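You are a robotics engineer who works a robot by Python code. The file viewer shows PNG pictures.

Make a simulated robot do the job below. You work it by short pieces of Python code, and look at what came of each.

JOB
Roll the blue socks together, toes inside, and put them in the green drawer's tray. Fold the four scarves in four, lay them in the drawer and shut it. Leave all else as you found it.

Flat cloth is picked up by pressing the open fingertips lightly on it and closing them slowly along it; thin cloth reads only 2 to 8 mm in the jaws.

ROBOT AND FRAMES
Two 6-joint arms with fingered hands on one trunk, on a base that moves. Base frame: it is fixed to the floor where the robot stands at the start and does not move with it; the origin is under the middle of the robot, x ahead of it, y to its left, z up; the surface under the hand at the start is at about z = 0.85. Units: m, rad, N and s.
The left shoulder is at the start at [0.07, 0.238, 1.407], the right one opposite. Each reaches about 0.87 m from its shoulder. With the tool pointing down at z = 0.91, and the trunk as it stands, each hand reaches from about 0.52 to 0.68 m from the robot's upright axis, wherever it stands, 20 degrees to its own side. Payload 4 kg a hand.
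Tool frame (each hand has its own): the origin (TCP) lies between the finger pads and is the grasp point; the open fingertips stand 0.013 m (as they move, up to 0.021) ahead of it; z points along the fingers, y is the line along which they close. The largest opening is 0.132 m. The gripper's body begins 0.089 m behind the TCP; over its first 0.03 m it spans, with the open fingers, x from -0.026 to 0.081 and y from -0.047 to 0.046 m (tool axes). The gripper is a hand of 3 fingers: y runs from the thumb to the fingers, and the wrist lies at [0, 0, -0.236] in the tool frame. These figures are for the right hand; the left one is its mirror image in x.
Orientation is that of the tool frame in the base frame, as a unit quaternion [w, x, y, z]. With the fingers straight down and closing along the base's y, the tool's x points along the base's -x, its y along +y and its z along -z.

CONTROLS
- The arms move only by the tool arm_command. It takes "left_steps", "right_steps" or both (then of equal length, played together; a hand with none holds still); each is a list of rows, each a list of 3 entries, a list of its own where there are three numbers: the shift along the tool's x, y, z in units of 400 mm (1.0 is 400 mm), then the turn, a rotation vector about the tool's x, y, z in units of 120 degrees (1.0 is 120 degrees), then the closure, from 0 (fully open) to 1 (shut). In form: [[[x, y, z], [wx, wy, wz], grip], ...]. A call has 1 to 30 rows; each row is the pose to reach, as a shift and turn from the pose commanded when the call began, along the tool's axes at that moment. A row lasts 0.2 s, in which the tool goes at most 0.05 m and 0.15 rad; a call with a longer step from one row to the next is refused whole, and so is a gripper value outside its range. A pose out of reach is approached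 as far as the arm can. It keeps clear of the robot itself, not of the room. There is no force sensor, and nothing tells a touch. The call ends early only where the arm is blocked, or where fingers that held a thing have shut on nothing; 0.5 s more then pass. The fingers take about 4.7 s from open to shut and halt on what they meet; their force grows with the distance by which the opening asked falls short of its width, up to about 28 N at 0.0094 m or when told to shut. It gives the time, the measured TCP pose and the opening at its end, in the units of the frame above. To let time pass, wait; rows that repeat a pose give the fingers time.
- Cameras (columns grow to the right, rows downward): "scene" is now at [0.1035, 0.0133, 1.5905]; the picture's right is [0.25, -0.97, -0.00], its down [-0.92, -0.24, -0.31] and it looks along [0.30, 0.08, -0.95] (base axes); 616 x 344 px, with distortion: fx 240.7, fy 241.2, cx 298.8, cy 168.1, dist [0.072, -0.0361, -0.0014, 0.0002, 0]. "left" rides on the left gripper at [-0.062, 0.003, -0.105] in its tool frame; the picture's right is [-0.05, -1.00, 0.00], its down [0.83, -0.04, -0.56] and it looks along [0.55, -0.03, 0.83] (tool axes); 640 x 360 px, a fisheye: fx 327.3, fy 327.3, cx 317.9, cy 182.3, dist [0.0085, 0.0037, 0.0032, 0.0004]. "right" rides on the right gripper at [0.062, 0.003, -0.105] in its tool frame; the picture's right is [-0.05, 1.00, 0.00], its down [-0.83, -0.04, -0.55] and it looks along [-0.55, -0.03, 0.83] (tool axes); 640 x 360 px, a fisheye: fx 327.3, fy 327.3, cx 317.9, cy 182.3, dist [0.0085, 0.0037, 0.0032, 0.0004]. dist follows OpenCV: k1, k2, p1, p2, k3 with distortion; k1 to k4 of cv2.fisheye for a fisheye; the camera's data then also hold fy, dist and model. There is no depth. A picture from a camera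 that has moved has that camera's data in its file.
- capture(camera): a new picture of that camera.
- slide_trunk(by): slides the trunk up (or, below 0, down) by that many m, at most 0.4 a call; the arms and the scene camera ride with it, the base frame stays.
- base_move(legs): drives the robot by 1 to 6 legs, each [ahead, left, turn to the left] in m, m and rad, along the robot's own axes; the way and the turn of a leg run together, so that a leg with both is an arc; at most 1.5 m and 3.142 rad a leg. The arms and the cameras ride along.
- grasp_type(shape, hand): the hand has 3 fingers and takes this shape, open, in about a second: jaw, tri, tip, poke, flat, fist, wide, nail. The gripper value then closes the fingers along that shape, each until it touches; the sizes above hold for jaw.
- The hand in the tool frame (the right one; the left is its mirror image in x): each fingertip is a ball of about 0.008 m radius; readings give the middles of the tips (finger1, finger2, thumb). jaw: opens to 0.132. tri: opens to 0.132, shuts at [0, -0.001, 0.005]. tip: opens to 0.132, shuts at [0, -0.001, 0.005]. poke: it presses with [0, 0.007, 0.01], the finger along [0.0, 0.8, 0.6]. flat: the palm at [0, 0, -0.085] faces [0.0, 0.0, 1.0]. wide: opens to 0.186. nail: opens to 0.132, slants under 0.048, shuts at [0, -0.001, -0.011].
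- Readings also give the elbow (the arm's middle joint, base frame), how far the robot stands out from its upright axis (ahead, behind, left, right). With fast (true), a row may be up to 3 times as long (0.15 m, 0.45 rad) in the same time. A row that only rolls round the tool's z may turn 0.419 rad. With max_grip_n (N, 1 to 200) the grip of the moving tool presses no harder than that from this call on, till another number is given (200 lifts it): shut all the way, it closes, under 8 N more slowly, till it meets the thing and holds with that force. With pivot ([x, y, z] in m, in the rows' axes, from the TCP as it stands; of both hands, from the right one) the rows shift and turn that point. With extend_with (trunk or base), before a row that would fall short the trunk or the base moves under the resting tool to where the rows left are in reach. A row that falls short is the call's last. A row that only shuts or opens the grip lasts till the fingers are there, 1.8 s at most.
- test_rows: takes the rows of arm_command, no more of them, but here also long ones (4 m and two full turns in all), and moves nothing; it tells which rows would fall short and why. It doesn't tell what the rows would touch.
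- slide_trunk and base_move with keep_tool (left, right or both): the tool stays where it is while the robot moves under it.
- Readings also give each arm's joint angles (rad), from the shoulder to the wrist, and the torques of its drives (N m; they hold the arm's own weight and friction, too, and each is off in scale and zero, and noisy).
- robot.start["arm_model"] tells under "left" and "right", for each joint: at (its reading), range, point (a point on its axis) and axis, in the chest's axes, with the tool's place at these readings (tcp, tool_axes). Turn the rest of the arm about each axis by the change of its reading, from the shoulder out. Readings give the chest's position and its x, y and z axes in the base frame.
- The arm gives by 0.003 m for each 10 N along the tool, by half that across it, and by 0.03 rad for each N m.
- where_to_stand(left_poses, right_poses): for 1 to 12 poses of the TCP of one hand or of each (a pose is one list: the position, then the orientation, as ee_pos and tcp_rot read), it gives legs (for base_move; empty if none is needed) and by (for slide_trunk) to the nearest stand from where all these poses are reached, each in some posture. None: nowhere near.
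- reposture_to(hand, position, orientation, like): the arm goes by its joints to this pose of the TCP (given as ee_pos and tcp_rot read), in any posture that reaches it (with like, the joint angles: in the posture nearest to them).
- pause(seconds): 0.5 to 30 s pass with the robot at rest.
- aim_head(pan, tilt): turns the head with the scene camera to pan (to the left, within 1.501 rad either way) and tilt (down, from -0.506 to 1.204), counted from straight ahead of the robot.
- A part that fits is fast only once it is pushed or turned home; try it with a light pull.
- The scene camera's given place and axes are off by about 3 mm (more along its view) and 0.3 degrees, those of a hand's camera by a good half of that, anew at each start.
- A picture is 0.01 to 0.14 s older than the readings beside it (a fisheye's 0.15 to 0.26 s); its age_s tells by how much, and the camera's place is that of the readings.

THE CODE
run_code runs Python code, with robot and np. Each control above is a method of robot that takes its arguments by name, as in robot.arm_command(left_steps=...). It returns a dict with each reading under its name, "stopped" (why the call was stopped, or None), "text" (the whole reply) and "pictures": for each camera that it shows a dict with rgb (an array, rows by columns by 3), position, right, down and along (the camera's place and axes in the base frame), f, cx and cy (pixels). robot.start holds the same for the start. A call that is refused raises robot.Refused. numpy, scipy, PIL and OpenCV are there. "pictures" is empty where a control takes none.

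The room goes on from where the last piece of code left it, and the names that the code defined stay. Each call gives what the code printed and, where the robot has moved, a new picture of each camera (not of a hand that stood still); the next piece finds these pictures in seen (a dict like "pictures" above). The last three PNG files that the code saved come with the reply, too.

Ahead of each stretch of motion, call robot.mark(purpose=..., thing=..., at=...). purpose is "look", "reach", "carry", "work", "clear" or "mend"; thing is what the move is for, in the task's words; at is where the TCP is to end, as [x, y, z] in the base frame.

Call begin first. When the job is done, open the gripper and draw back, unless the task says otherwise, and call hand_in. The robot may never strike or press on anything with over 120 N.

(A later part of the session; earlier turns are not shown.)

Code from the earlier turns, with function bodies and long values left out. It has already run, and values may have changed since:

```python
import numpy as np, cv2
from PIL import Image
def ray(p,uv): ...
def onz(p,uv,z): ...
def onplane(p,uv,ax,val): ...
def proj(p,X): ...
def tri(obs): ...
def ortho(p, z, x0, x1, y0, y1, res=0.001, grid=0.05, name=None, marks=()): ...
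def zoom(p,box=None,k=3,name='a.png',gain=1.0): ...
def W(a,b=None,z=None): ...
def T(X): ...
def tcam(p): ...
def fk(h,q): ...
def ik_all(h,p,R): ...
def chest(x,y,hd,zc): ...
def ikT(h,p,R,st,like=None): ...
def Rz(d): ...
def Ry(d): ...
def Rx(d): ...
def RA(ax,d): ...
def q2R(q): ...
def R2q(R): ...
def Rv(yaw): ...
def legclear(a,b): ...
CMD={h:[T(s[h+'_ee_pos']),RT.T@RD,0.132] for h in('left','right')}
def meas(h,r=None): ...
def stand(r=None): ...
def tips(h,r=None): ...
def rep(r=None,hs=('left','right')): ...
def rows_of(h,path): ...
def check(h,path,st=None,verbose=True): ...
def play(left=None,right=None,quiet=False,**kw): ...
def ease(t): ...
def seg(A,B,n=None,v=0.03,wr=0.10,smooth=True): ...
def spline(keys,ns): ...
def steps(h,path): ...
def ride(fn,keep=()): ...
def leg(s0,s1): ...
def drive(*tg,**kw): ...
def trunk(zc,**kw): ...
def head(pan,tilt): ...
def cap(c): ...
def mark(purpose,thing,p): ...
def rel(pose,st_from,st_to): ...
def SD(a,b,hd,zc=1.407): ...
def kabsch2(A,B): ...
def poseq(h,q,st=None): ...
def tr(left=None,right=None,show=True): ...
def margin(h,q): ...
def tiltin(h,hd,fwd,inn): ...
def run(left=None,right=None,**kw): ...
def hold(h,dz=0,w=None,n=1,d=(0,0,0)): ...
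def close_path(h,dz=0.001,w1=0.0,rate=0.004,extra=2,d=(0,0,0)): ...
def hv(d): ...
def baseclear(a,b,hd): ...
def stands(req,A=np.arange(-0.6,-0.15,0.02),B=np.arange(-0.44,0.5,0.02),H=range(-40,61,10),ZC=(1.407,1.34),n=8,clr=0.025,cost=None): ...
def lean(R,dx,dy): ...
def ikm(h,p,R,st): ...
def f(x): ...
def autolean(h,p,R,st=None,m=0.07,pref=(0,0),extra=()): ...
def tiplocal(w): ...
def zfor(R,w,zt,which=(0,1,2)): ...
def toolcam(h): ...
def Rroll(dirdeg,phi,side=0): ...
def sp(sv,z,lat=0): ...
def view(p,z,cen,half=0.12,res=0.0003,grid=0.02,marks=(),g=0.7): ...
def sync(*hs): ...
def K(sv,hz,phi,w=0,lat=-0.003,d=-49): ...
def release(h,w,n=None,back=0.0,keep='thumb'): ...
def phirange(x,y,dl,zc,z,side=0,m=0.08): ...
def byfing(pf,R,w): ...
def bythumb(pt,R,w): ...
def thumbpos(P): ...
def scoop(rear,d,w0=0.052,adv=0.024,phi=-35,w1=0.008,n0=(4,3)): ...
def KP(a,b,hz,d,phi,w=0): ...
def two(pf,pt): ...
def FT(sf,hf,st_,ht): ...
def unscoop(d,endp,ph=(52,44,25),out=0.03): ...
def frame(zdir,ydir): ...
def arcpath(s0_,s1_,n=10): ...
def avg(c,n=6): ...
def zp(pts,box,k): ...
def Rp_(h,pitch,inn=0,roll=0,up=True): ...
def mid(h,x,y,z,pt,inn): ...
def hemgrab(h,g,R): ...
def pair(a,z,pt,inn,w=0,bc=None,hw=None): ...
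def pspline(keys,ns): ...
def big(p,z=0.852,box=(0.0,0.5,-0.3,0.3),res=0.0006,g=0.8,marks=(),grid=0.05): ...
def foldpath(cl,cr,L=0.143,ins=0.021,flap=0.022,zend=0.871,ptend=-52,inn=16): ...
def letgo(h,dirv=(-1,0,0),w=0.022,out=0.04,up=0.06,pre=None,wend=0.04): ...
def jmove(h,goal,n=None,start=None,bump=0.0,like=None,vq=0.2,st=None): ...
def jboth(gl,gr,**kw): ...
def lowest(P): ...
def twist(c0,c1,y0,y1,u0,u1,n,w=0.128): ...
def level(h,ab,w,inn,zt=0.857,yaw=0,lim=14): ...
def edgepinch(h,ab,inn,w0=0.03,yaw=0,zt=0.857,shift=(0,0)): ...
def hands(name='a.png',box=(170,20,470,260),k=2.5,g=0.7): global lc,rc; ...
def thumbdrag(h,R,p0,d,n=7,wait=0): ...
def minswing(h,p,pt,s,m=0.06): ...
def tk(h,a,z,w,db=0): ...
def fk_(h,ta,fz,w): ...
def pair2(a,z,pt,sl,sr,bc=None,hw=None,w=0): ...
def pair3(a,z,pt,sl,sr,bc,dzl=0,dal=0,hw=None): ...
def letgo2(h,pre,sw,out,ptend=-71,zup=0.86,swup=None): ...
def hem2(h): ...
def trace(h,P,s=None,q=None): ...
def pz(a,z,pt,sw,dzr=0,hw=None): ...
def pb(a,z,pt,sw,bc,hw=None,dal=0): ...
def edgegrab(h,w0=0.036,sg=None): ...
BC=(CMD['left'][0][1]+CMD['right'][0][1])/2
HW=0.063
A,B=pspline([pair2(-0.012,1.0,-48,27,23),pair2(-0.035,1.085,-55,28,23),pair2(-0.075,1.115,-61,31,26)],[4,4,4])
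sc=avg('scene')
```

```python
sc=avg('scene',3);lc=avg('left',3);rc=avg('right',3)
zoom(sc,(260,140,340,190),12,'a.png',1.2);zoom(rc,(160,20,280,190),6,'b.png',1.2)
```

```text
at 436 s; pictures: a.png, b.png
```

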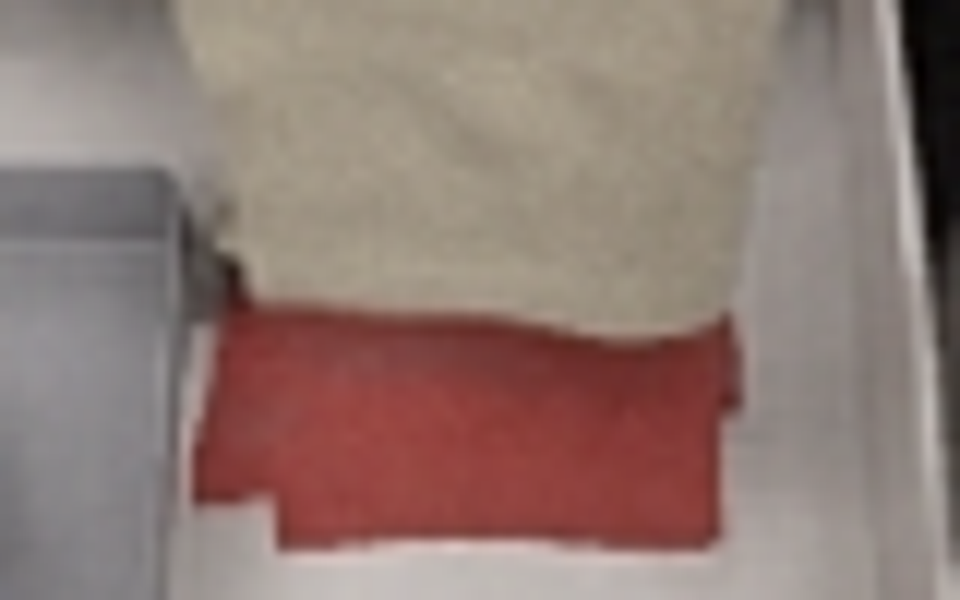

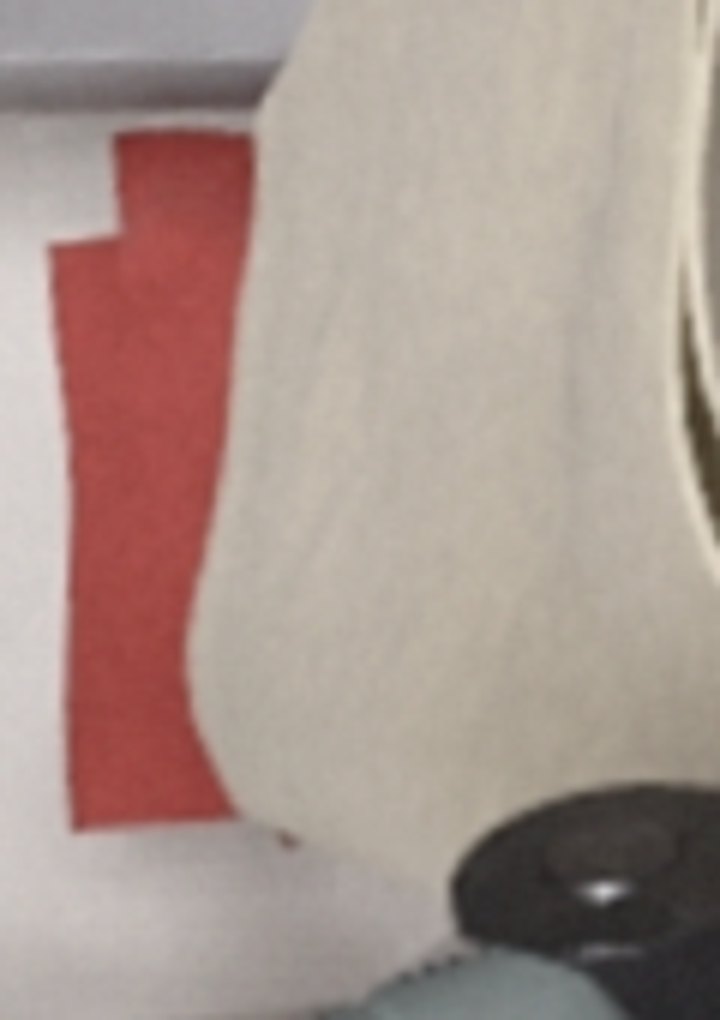

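```python
u=zp([(712,322),(252,304),(640,342)],(260,140,340,190),12);v=zp([(236,818),(254,170),(187,660)],(160,20,280,190),6)
for i in range(3): print(tri([(sc,u[i]),(rc,v[i])]))
print(onplane(sc,u,0,-0.14))
```

```text
(array([-0.155 , -0.1615,  0.8029]), [array([0.3, 0. ]), array([ 0. , -0.8])])
(array([-0.1436, -0.0172,  0.7947]), [array([0.7, 0.3]), array([ 0.8, -2.2])])
(array([-0.1646, -0.133 ,  0.8072]), [array([-1.1, -0.2]), array([-0.5,  3.5])])
[[-0.14   -0.1626  0.7823]
 [-0.14   -0.014   0.7921]
 [-0.14   -0.1398  0.7711]]
at 436 s; pictures: none, as the robot has not moved
```

```python
HW=0.063
keys=[pair3(-0.225,1.092,-63,38,31,-0.097),pair3(-0.275,1.062,-66,42,34,-0.098),pair3(-0.25,1.045,-63,40,33,-0.098),pair3(-0.212,1.024,-59,37,30,-0.097),pair3(-0.17,0.985,-55,33,26,-0.096)]
A,B=pspline(keys,[5,6,4,4,4]);trace('left',A);trace('right',B)
mark('work','beige scarf',[-0.065,-0.158,0.885])
run(A,B)
sc=avg('scene');lc=avg('left');rc=avg('right')
Image.fromarray(np.hstack([view(c_,0.736,(-0.18,-0.09),half=0.12,res=0.0003,grid=0.02) for c_ in (lc,rc)])).save('a.png')
```

```text
left 0.18/1 0.16/1 0.15/1 0.14/1 0.13/1 0.12/1 0.10/1 0.09/1 0.08/1 0.08/1 0.10/1 0.08/1 0.08/1 0.08/1 0.08/1 0.07/1 0.07/1 0.07/1 0.08/1 0.07/1 0.07/1 0.07/1 0.08/1
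right 0.18/1 0.16/1 0.15/1 0.13/1 0.13/1 0.11/1 0.10/1 0.08/1 0.08/1 0.08/1 0.09/1 0.08/1 0.08/1 0.08/1 0.09/1 0.08/1 0.07/1 0.06/1 0.06/1 0.05/1 0.04/1 0.04/1 0.03/1
t 442.2 stopped None stand -0.815 -0.085 -0.0 z1.340
  left p [-0.1707 -0.0325  0.9848] err mm [-0.7  0.5 -0.2] rot err [-0.   0.1 -0.2] w 0.0 tipz [0.9906 0.9817 0.9788] 
     q [0.412, -0.155, 0.0, 1.529, 0.435, -1.367, -0.133] tq [9.48, -1.99, 0.26, 8.04, 0.2, 0.58, 0.01]
  right p [-0.1699 -0.16    0.9851] err mm [ 0.1 -1.   0.1] rot err [-0.1 -0.   0.1] w 0.0007 tipz [0.9897 0.9819 0.9806] 
     q [0.398, -0.173, 0.0, 1.587, 0.286, -1.391, -0.091] tq [13.26, -1.67, 0.08, 6.81, 0.16, 0.46, 0.02]
at 442 s; pictures: scene, right, left, a.png
```

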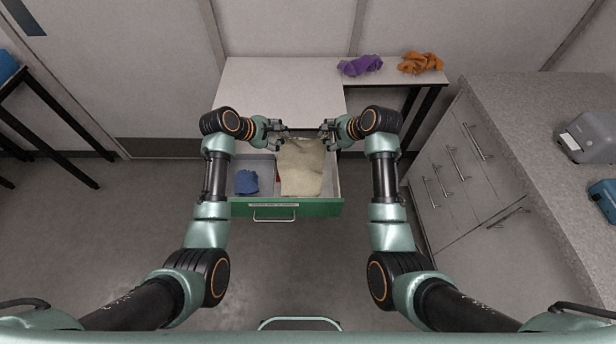

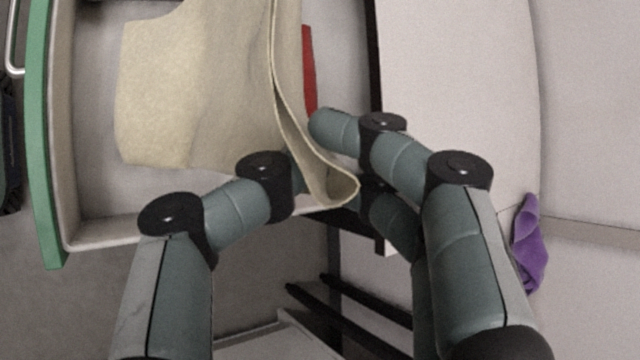

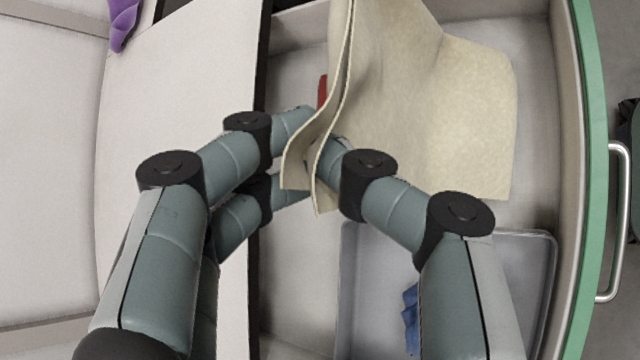

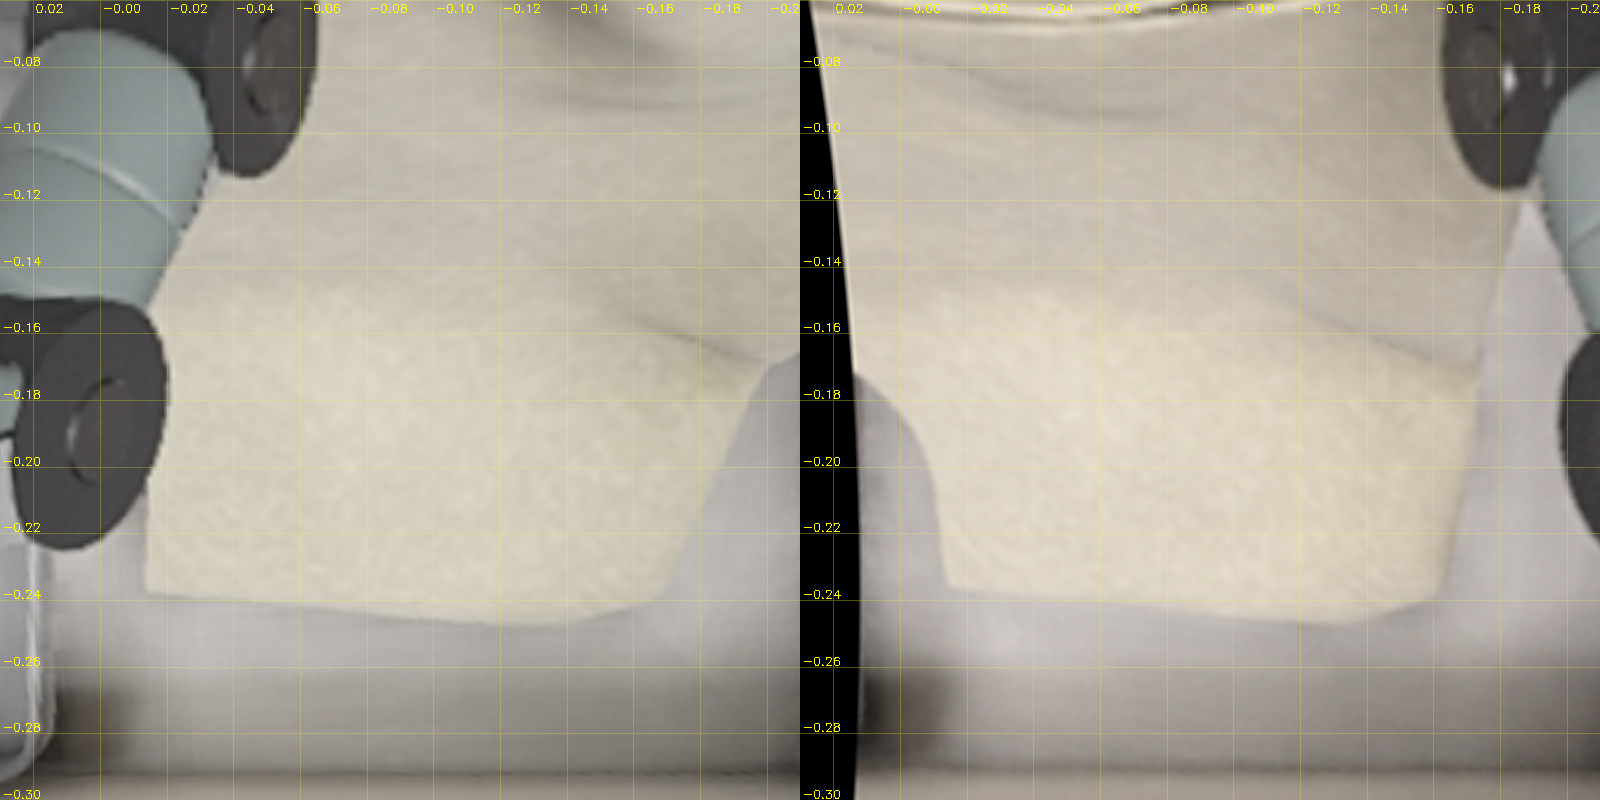

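```python
keys=[pair3(-0.085,0.992,-50,27,22,-0.096)]
A,B=pspline(keys,[7]);trace('left',A);trace('right',B)
run(A,B)
sc=avg('scene');lc=avg('left');rc=avg('right')
Image.fromarray(np.hstack([view(c_,0.738,(-0.15,-0.09),half=0.12,res=0.0003,grid=0.02) for c_ in (lc,rc)])).save('a.png')
```

```text
left 0.09/1 0.10/1 0.11/1 0.13/1 0.14/1 0.16/1 0.17/1
right 0.05/1 0.07/1 0.09/1 0.11/1 0.13/1 0.15/1 0.17/1
t 444.3 stopped None stand -0.814 -0.085 -0.0 z1.340
  left p [-0.0849 -0.0326  0.9922] err mm [0.1 0.4 0.2] rot err [-0.1 -0.  -0.4] w 0.0 tipz [0.9967 0.9908 0.9859] 
     q [0.63, -0.166, 0.0, 1.197, 0.342, -1.154, -0.161] tq [11.48, -1.13, 0.52, 8.4, -0.07, 0.61, 0.03]
  right p [-0.0849 -0.1602  0.992 ] err mm [ 0.1 -1.2  0. ] rot err [ 0.   0.2 -0.3] w 0.0007 tipz [0.9962 0.9901 0.9872] 
     q [0.613, -0.168, 0.0, 1.25, 0.23, -1.176, -0.101] tq [15.14, -1.7, 0.15, 7.14, -0.07, 0.52, 0.01]
at 445 s; pictures: scene, right, left, a.png
```

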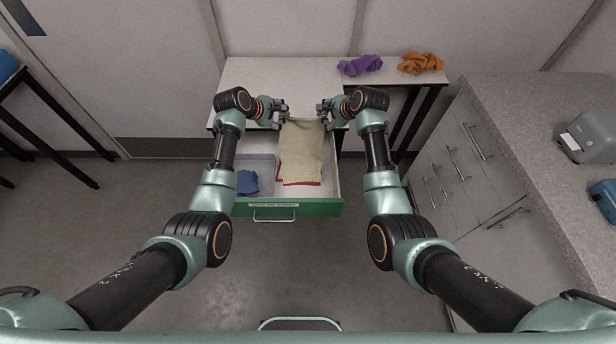

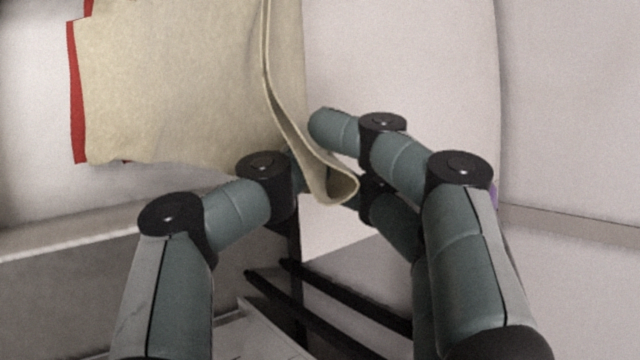

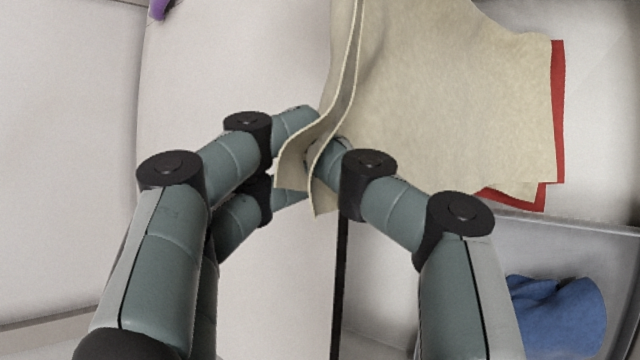

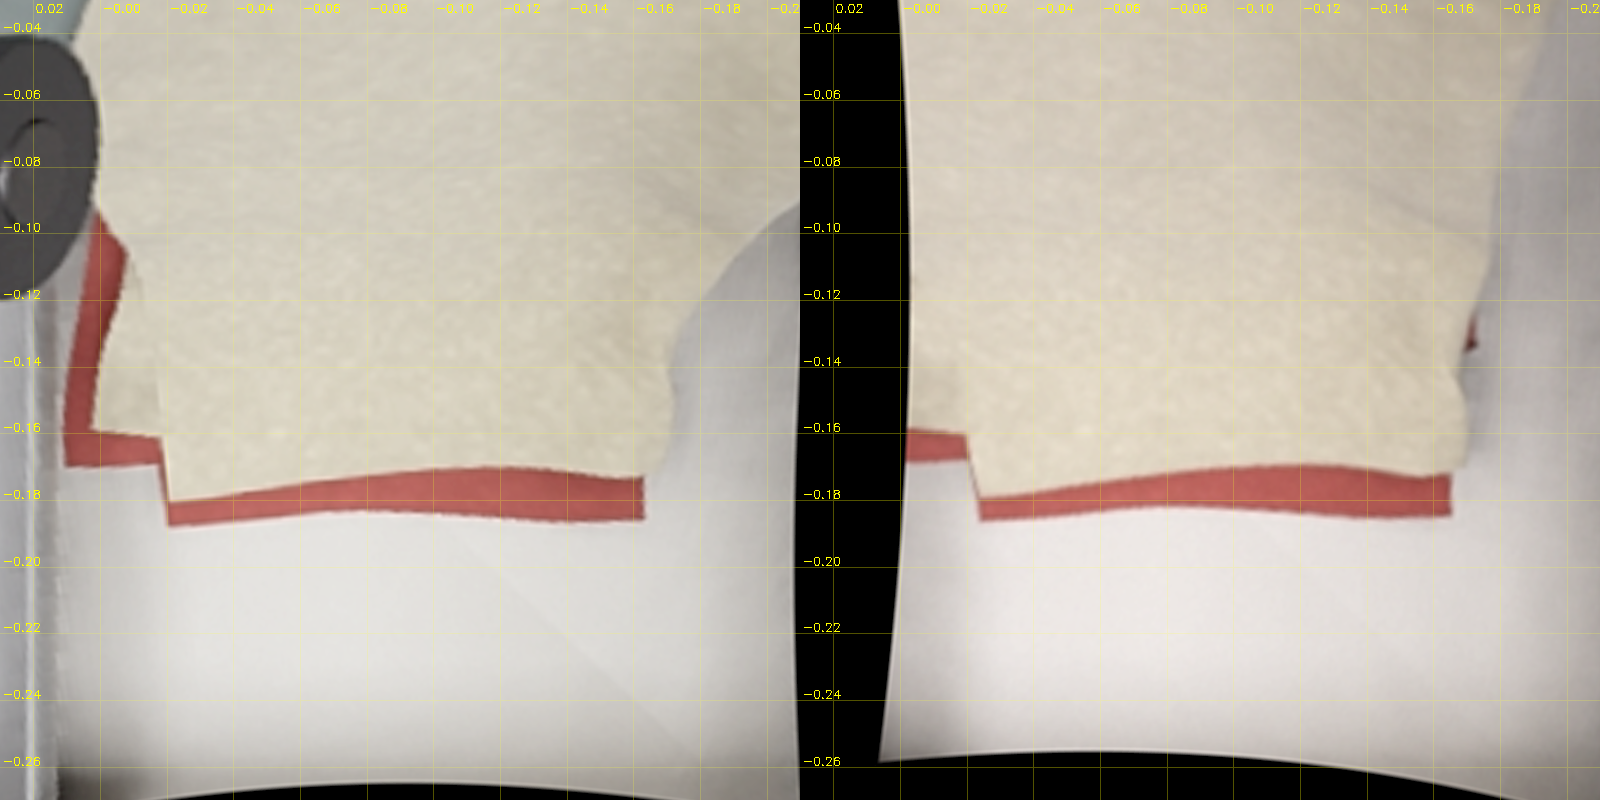

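```python
for pt in (-46,-40,-35,-30):
  print(pt,[[round(float(ikT(h,np.array([a,b,z]),Rp_(h,pt,sw),stand())[1]),2) for h,b,sw in (('left',-0.033,16),('right',-0.159,14))] for a,z in ((-0.032,0.915),(-0.032,0.87),(-0.075,0.85),(-0.11,0.815),(-0.128,0.768))])
for pt in (-46,-50,-55,-60):
  print(pt,[[round(float(ikT(h,np.array([a,b,z]),Rp_(h,pt,sw),stand())[1]),2) for h,b,sw in (('left',-0.033,16),('right',-0.159,14))] for a,z in ((-0.075,0.85),(-0.11,0.815),(-0.128,0.768),(-0.135,0.765),(-0.165,0.768))])
```

```text
-46 [[0.19, 0.22], [-9.0, -9.0], [0.1, 0.13], [0.01, 0.05], [0.05, 0.08]]
-40 [[0.14, 0.17], [-9.0, 0.1], [0.06, 0.09], [-0.02, 0.02], [0.03, 0.05]]
-35 [[0.11, 0.14], [-0.0, 0.15], [0.04, 0.07], [-0.03, 0.0], [0.03, 0.05]]
-30 [[0.09, 0.12], [-0.04, 0.14], [0.03, 0.06], [-0.03, -0.0], [0.05, 0.06]]
-46 [[0.1, 0.13], [0.01, 0.05], [0.05, 0.08], [0.03, 0.05], [-0.1, -0.07]]
-50 [[0.13, 0.16], [0.04, 0.07], [0.08, 0.1], [0.05, 0.08], [-0.08, -0.05]]
-55 [[0.19, 0.21], [0.09, 0.12], [0.12, 0.14], [0.1, 0.12], [-0.05, -0.01]]
-60 [[-9.0, 0.09], [0.15, 0.17], [-9.0, 0.12], [0.1, 0.17], [-0.0, 0.03]]
at 445 s; pictures: none, as the robot has not moved
```

```python
keys=[pair3(-0.05,0.935,-46,21,17,-0.096),pair3(-0.032,0.897,-42,16,14,-0.096),pair3(-0.046,0.868,-44,17,14,-0.096),pair3(-0.082,0.843,-52,19,15,-0.096),pair3(-0.114,0.812,-56,20,16,-0.096),pair3(-0.131,0.775,-57,20,16,-0.096)]
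A,B=pspline(keys,[4,3,3,3,3,4]);trace('left',A);trace('right',B)
run(A,B)
sc=avg('scene');lc=avg('left');rc=avg('right')
Image.fromarray(np.hstack([view(c_,0.745,(-0.10,-0.09),half=0.12,res=0.0003,grid=0.02) for c_ in (lc,rc)])).save('a.png')
Image.fromarray(view(sc,0.745,(-0.10,-0.09),half=0.12,res=0.0003,grid=0.02)).save('b.png')
```

```text
left 0.17/1 0.17/1 0.17/1 0.17/1 0.18/1 0.19/1 0.19/1 0.18/3 0.16/3 0.17/3 0.20/3 0.19/1 0.18/1 0.16/1 0.15/1 0.15/1 0.15/1 0.14/1 0.15/1 0.17/1
right 0.17/1 0.17/1 0.17/1 0.18/1 0.19/1 0.21/1 0.21/1 0.22/1 0.22/1 0.21/1 0.21/1 0.19/1 0.18/1 0.16/1 0.15/1 0.15/1 0.14/1 0.14/1 0.15/1 0.16/1
t 449.3 stopped None stand -0.815 -0.085 -0.0 z1.340
  left p [-0.1306 -0.0336  0.7744] err mm [ 0.4 -0.6 -0.6] rot err [ 0.2 -0.1 -0.5] w 0.0 tipz [0.7769 0.7706 0.7705] 
     q [0.644, -0.175, 0.0, 0.538, 0.305, -0.625, -0.248] tq [11.26, 0.49, 0.46, 7.19, -0.39, 0.65, 0.02]
  right p [-0.1314 -0.1605  0.7749] err mm [-0.4 -1.5 -0.1] rot err [-0.2 -0.2 -0.2] w 0.0008 tipz [0.7774 0.7728 0.7704] 
     q [0.586, -0.166, 0.0, 0.656, 0.178, -0.668, -0.14] tq [14.54, -0.86, 0.02, 6.37, -0.25, 0.53, -0.02]
at 449 s; pictures: scene, right, left, a.png, b.png
```

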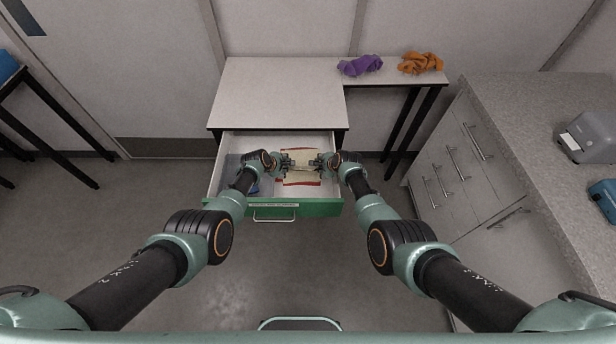

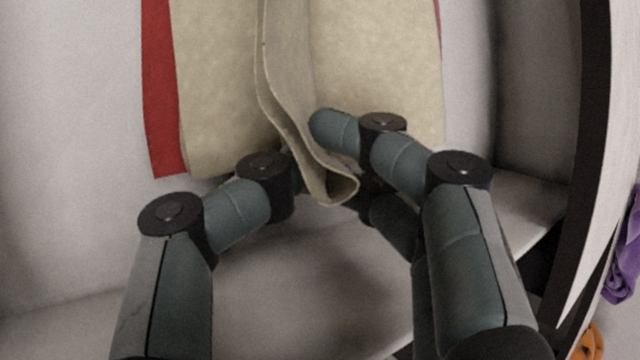

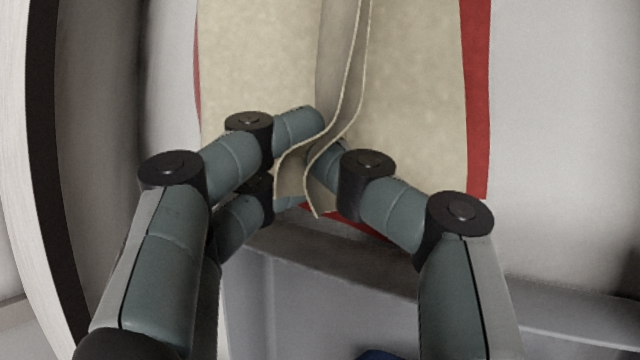

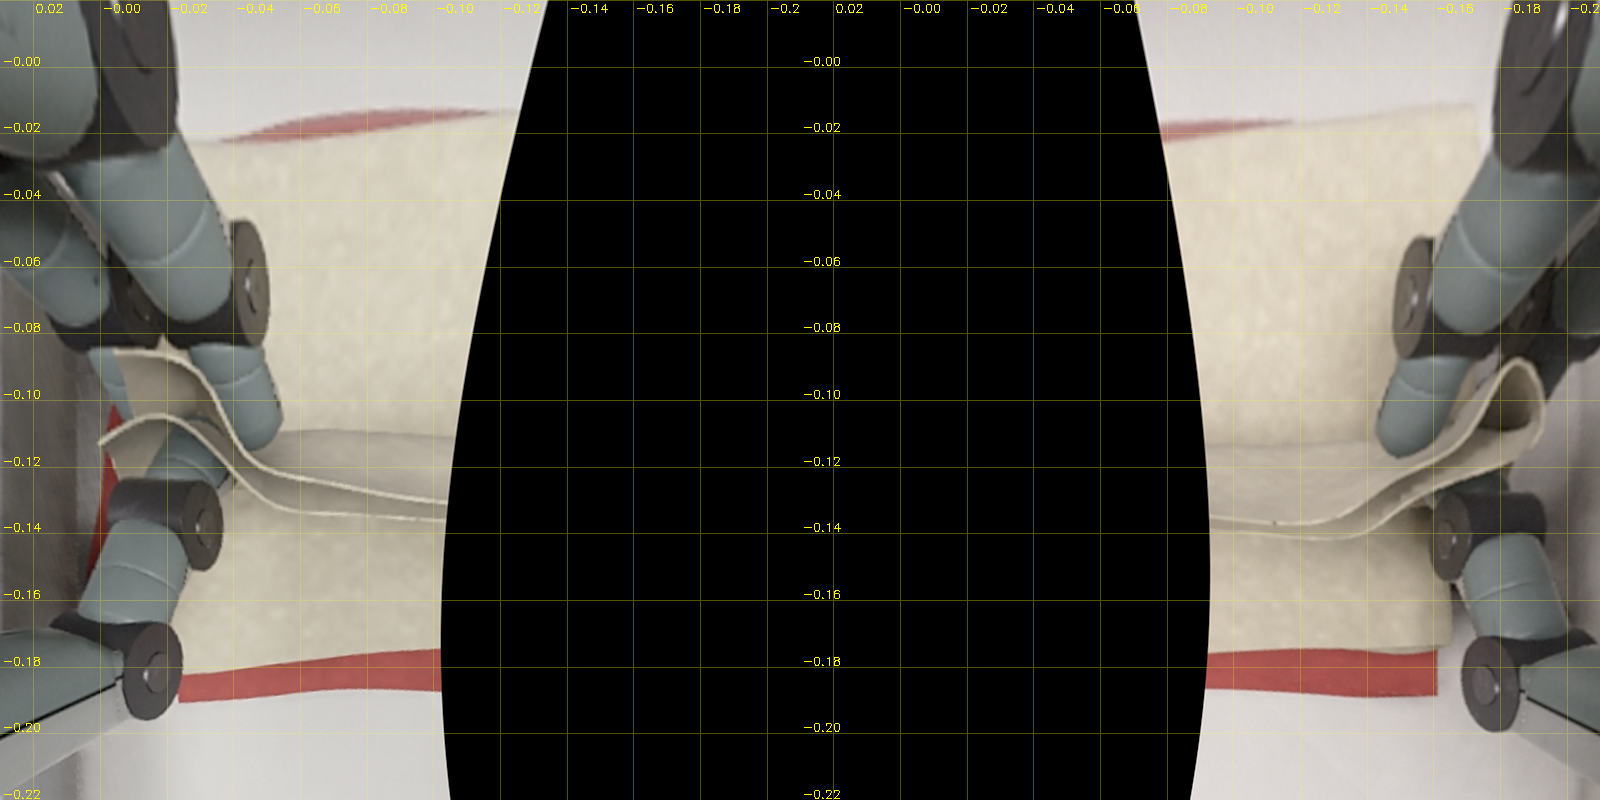

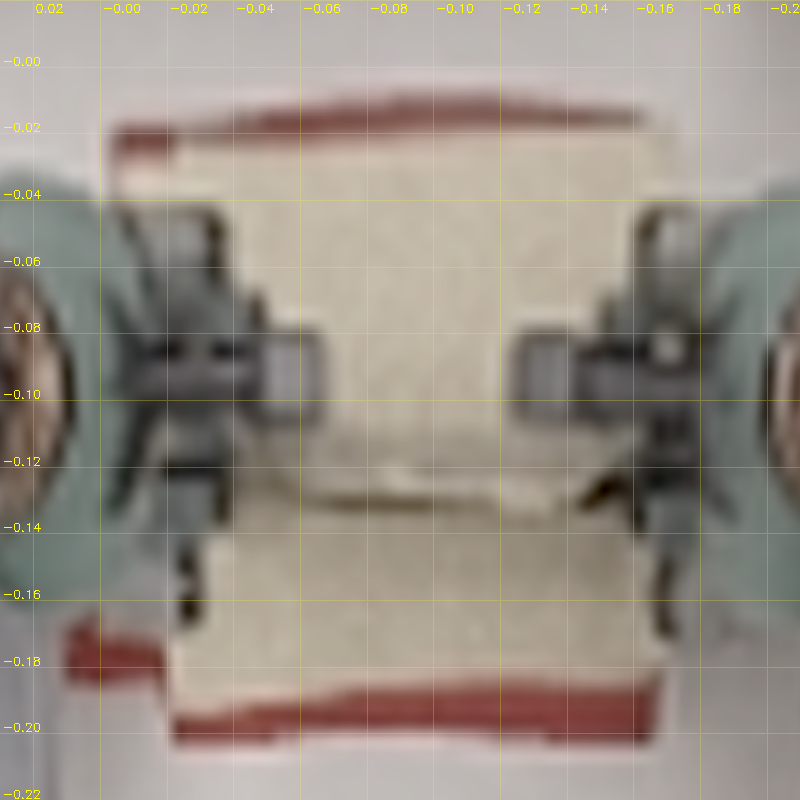

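```python
L,R=pair3(-0.141,0.764,-59,20,16,-0.096)
A=letgo2('left',L,22,0.030,ptend=-68);B=letgo2('right',R,16,0.030,ptend=-68)
Lu=(np.array([-0.15,0.0,0.90]),Rp_('left',-64,24),0.04);Ru=(np.array([-0.15,-0.185,0.90]),Rp_('right',-64,19),0.04)
A+=spline([A[-1],(np.array([-0.16,-0.025,0.85]),Rp_('left',-66,24),0.034),Lu],[2,3]);B+=spline([B[-1],(np.array([-0.16,-0.162,0.85]),Rp_('right',-66,18),0.034),Ru],[2,3])
trace('left',A);trace('right',B);print(lowest(A),lowest(B))
run(A[:3],B[:3],quiet=True)
mark('clear','beige scarf',Ru[0])
run(A[3:],B[3:])
sc=avg('scene');lc=avg('left');rc=avg('right')
Image.fromarray(np.hstack([view(c_,0.747,(-0.10,-0.09),half=0.12,res=0.0003,grid=0.02) for c_ in (lc,rc)])).save('a.png')
Image.fromarray(view(sc,0.747,(-0.10,-0.09),half=0.12,res=0.0003,grid=0.02)).save('b.png')
```

```text
left 0.17/1 0.18/1 0.18/3 0.15/3 0.14/3 0.14/3 0.10/3 0.05/3 0.00/3 0.04/3 0.11/3 0.17/3 0.21/1 0.21/1 0.19/1 0.15/1 0.12/1 0.11/1 0.12/1 0.13/1 0.16/1 0.20/1
right 0.16/1 0.17/1 0.17/1 0.17/1 0.18/1 0.18/1 0.19/1 0.20/1 0.19/3 0.21/1 0.20/1 0.18/1 0.17/1 0.17/1 0.15/1 0.12/1 0.10/1 0.08/1 0.08/1 0.09/1 0.12/1 0.17/1
0.748 0.747
t 455.3 stopped None stand -0.815 -0.085 -0.0 z1.340
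  left p [-0.1496  0.0011  0.8998] err mm [ 0.4  1.1 -0.2] rot err [ 0.1 -0.  -0.1] w 0.0386 tipz [0.9121 0.9025 0.884 ] 
     q [0.513, -0.122, 0.0, 1.206, 0.309, -1.274, -0.089] tq [9.85, -2.14, 0.68, 8.13, 0.41, 0.35, -0.02]
  right p [-0.1504 -0.1871  0.9003] err mm [-0.4 -2.1  0.3] rot err [-0.1  0.2 -0.2] w 0.0388 tipz [0.9113 0.9038 0.8848] 
     q [0.503, -0.133, 0.0, 1.246, 0.202, -1.297, -0.047] tq [13.78, -2.28, 0.12, 6.94, 0.31, 0.41, -0.02]
at 455 s; pictures: scene, right, left, a.png, b.png
```

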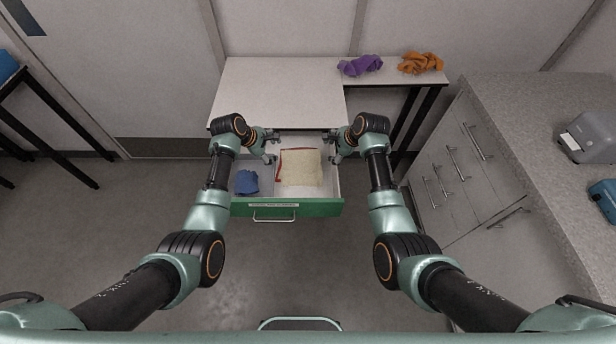

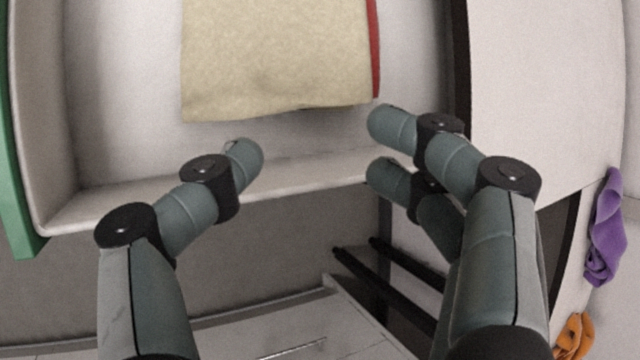

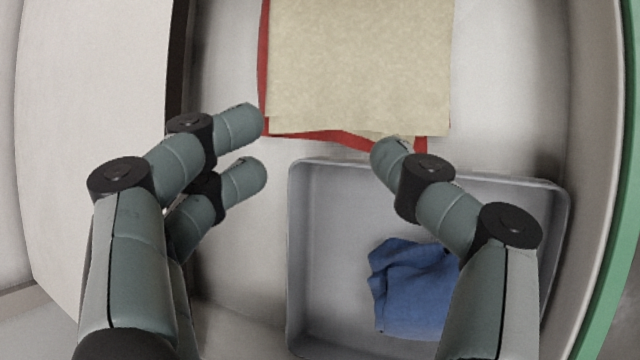

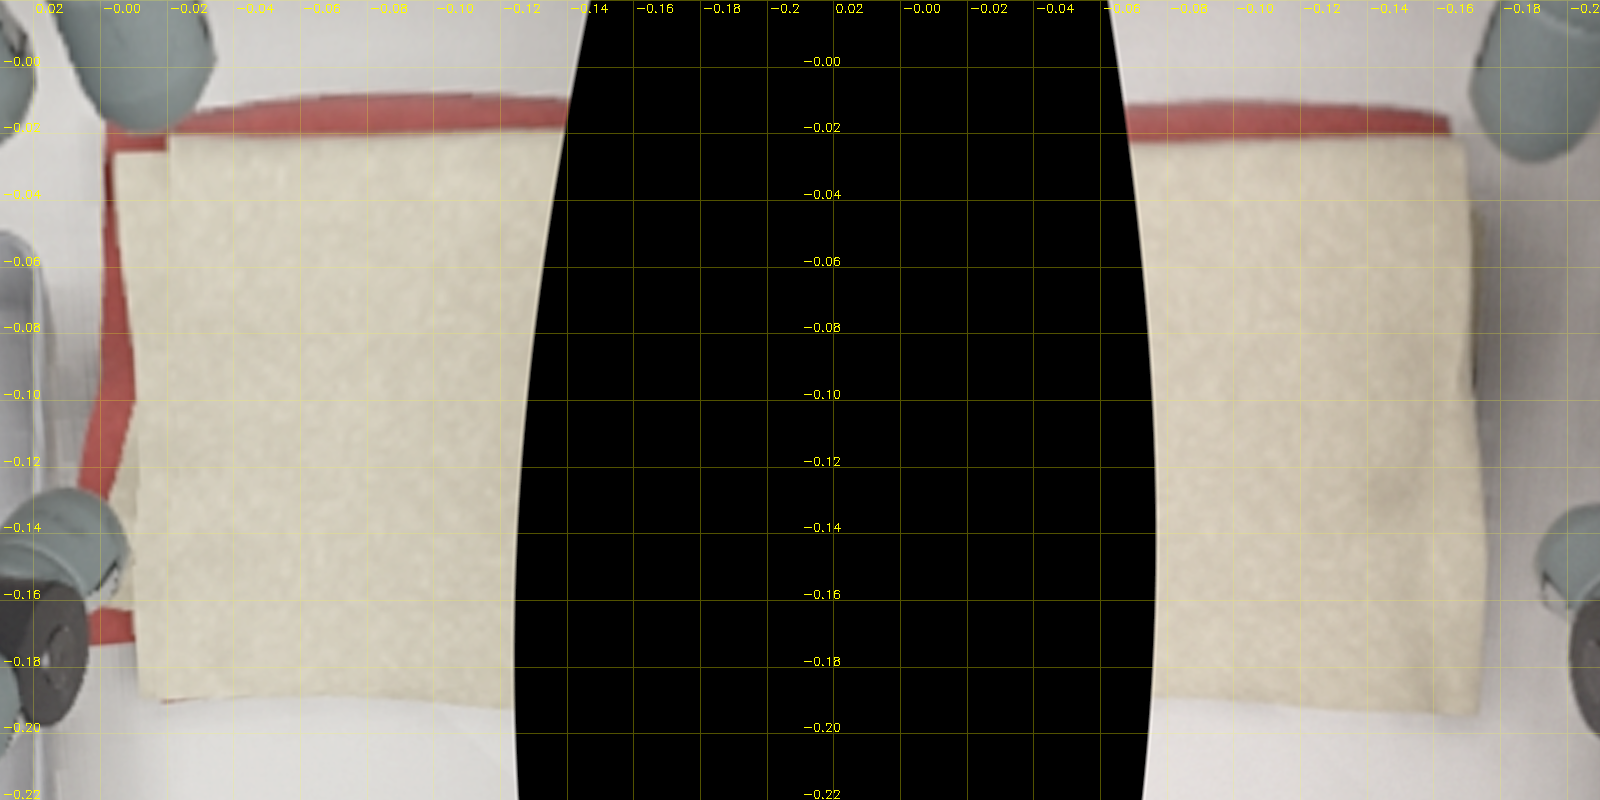

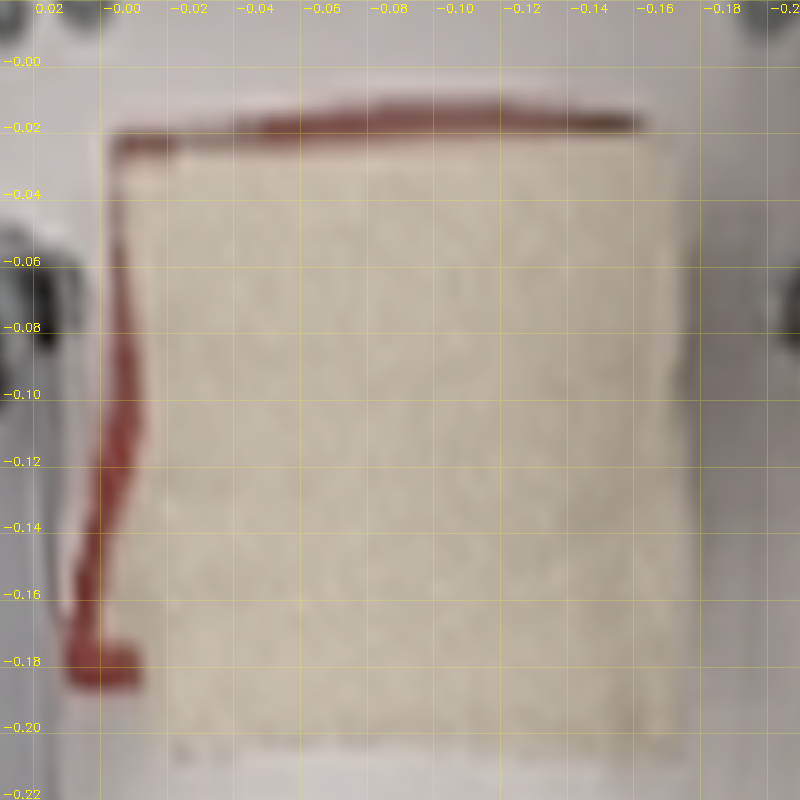

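```python
mark('reach','purple scarf',[0.33,-0.40,0.98])
trunk(1.42)
print(baseclear(-0.33,-0.385,0))
drive((-0.33,-0.385,0))
sc=avg('scene');lc=avg('left');rc=avg('right')
PV=[sc,lc,rc]
Image.fromarray(np.hstack([view(c_,0.865,(0.39,-0.375),half=0.13,res=0.000325,grid=0.02,g=0.55) for c_ in (lc,rc)])).save('a.png')
Image.fromarray(big(sc,0.865,(0.26,0.52,-0.8,-0.24),res=0.0004,grid=0.02,g=0.6)).save('b.png')
```

```text
t 456.8 stopped None stand -0.815 -0.085 -0.0 z1.420
  left p [-0.1508  0.0011  0.9789] err mm [ 0.4  1.1 -0.2] rot err [ 0.1 -0.  -0.1] w 0.0386 tipz [0.9912 0.9817 0.9631] 
     q [0.51, -0.122, 0.0, 1.211, 0.309, -1.276, -0.089] tq [11.19, -1.37, 0.38, 8.03, 0.39, 0.4, 0.03]
  right p [-0.1504 -0.1866  0.9789] err mm [-0.4 -2.1  0.3] rot err [-0.1  0.2 -0.2] w 0.0393 tipz [0.9899 0.9837 0.9634] 
     q [0.503, -0.133, 0.0, 1.243, 0.202, -1.295, -0.047] tq [14.77, -2.2, 0.19, 7.12, 0.32, 0.32, 0.04]
0.09000000000000005
t 460.7 stopped None stand -0.330 -0.385 -0.0 z1.420
  left p [ 0.334  -0.299   0.9798] err mm [ 0.4  1.1 -0.2] rot err [ 0.1 -0.  -0.1] w 0.0386 tipz [0.9921 0.9826 0.964 ] 
     q [0.51, -0.122, 0.0, 1.215, 0.307, -1.278, -0.087] tq [10.4, -2.18, 0.62, 8.09, 0.39, 0.33, 0.04]
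  right p [ 0.334  -0.4869  0.9799] err mm [-0.4 -2.1  0.3] rot err [-0.1  0.2 -0.2] w 0.0393 tipz [0.9909 0.9847 0.9644] 
     q [0.501, -0.134, 0.0, 1.248, 0.201, -1.299, -0.047] tq [13.9, -2.52, 0.09, 6.89, 0.29, 0.3, -0.01]
at 461 s; pictures: scene, right, left, a.png, b.png
```

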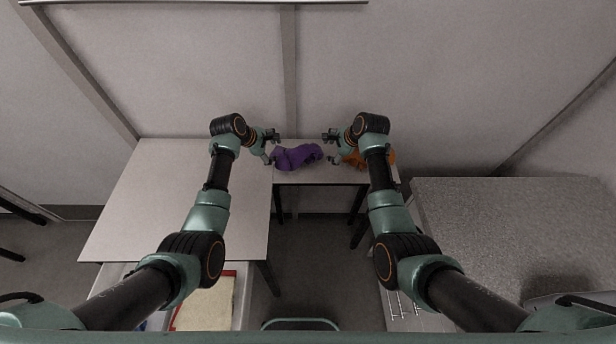

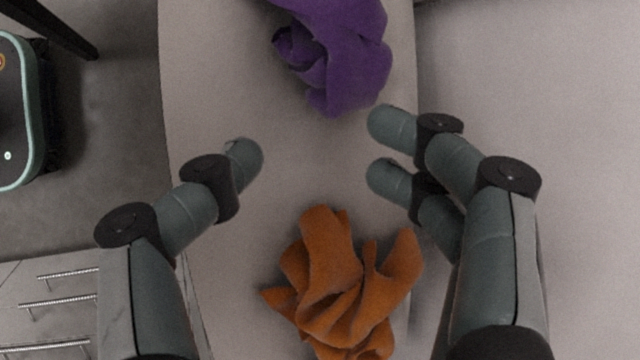

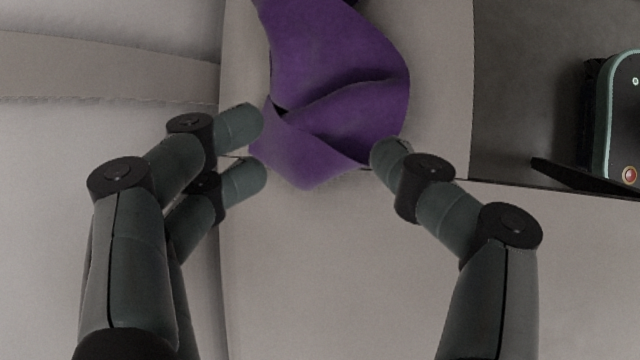

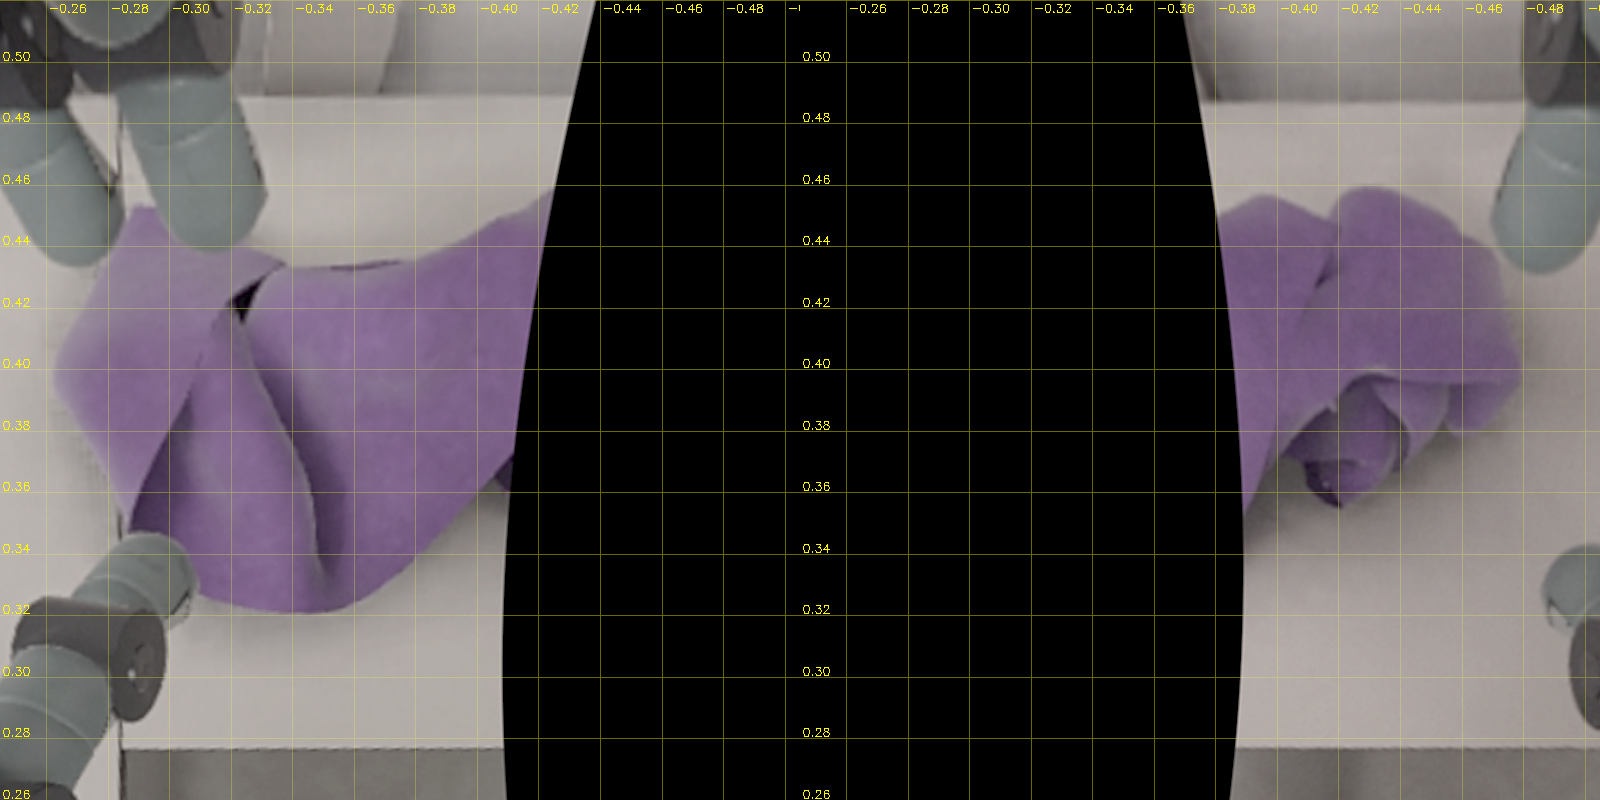

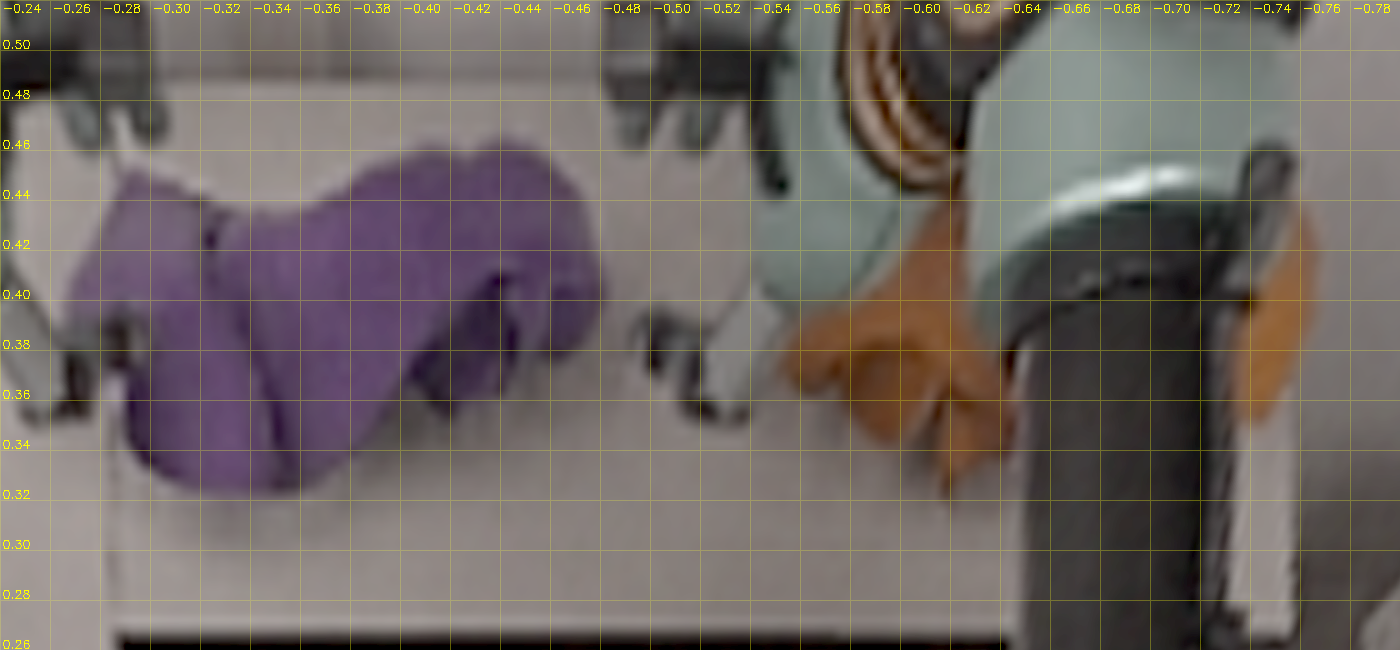

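```python
lc=avg('left',12);rc=avg('right',12);sc=avg('scene',12);PV=[sc,lc,rc]
def enh(p,box,k,name,lo=15,hi=130,ch=None):
    a=p['rgb'][box[1]:box[3],box[0]:box[2]].astype(float);a=np.clip((a-lo)/(hi-lo),0,1)**0.8*255
    im=Image.fromarray(a.astype(np.uint8));im.resize((int(im.width*k),int(im.height*k)),Image.BICUBIC).save(name)
enh(lc,(230,0,430,200),5,'a.png');enh(rc,(255,0,405,125),7,'b.png');enh(sc,(262,135,332,180),14,'c.png')
```

```text
at 461 s; pictures: a.png, b.png, c.png
```

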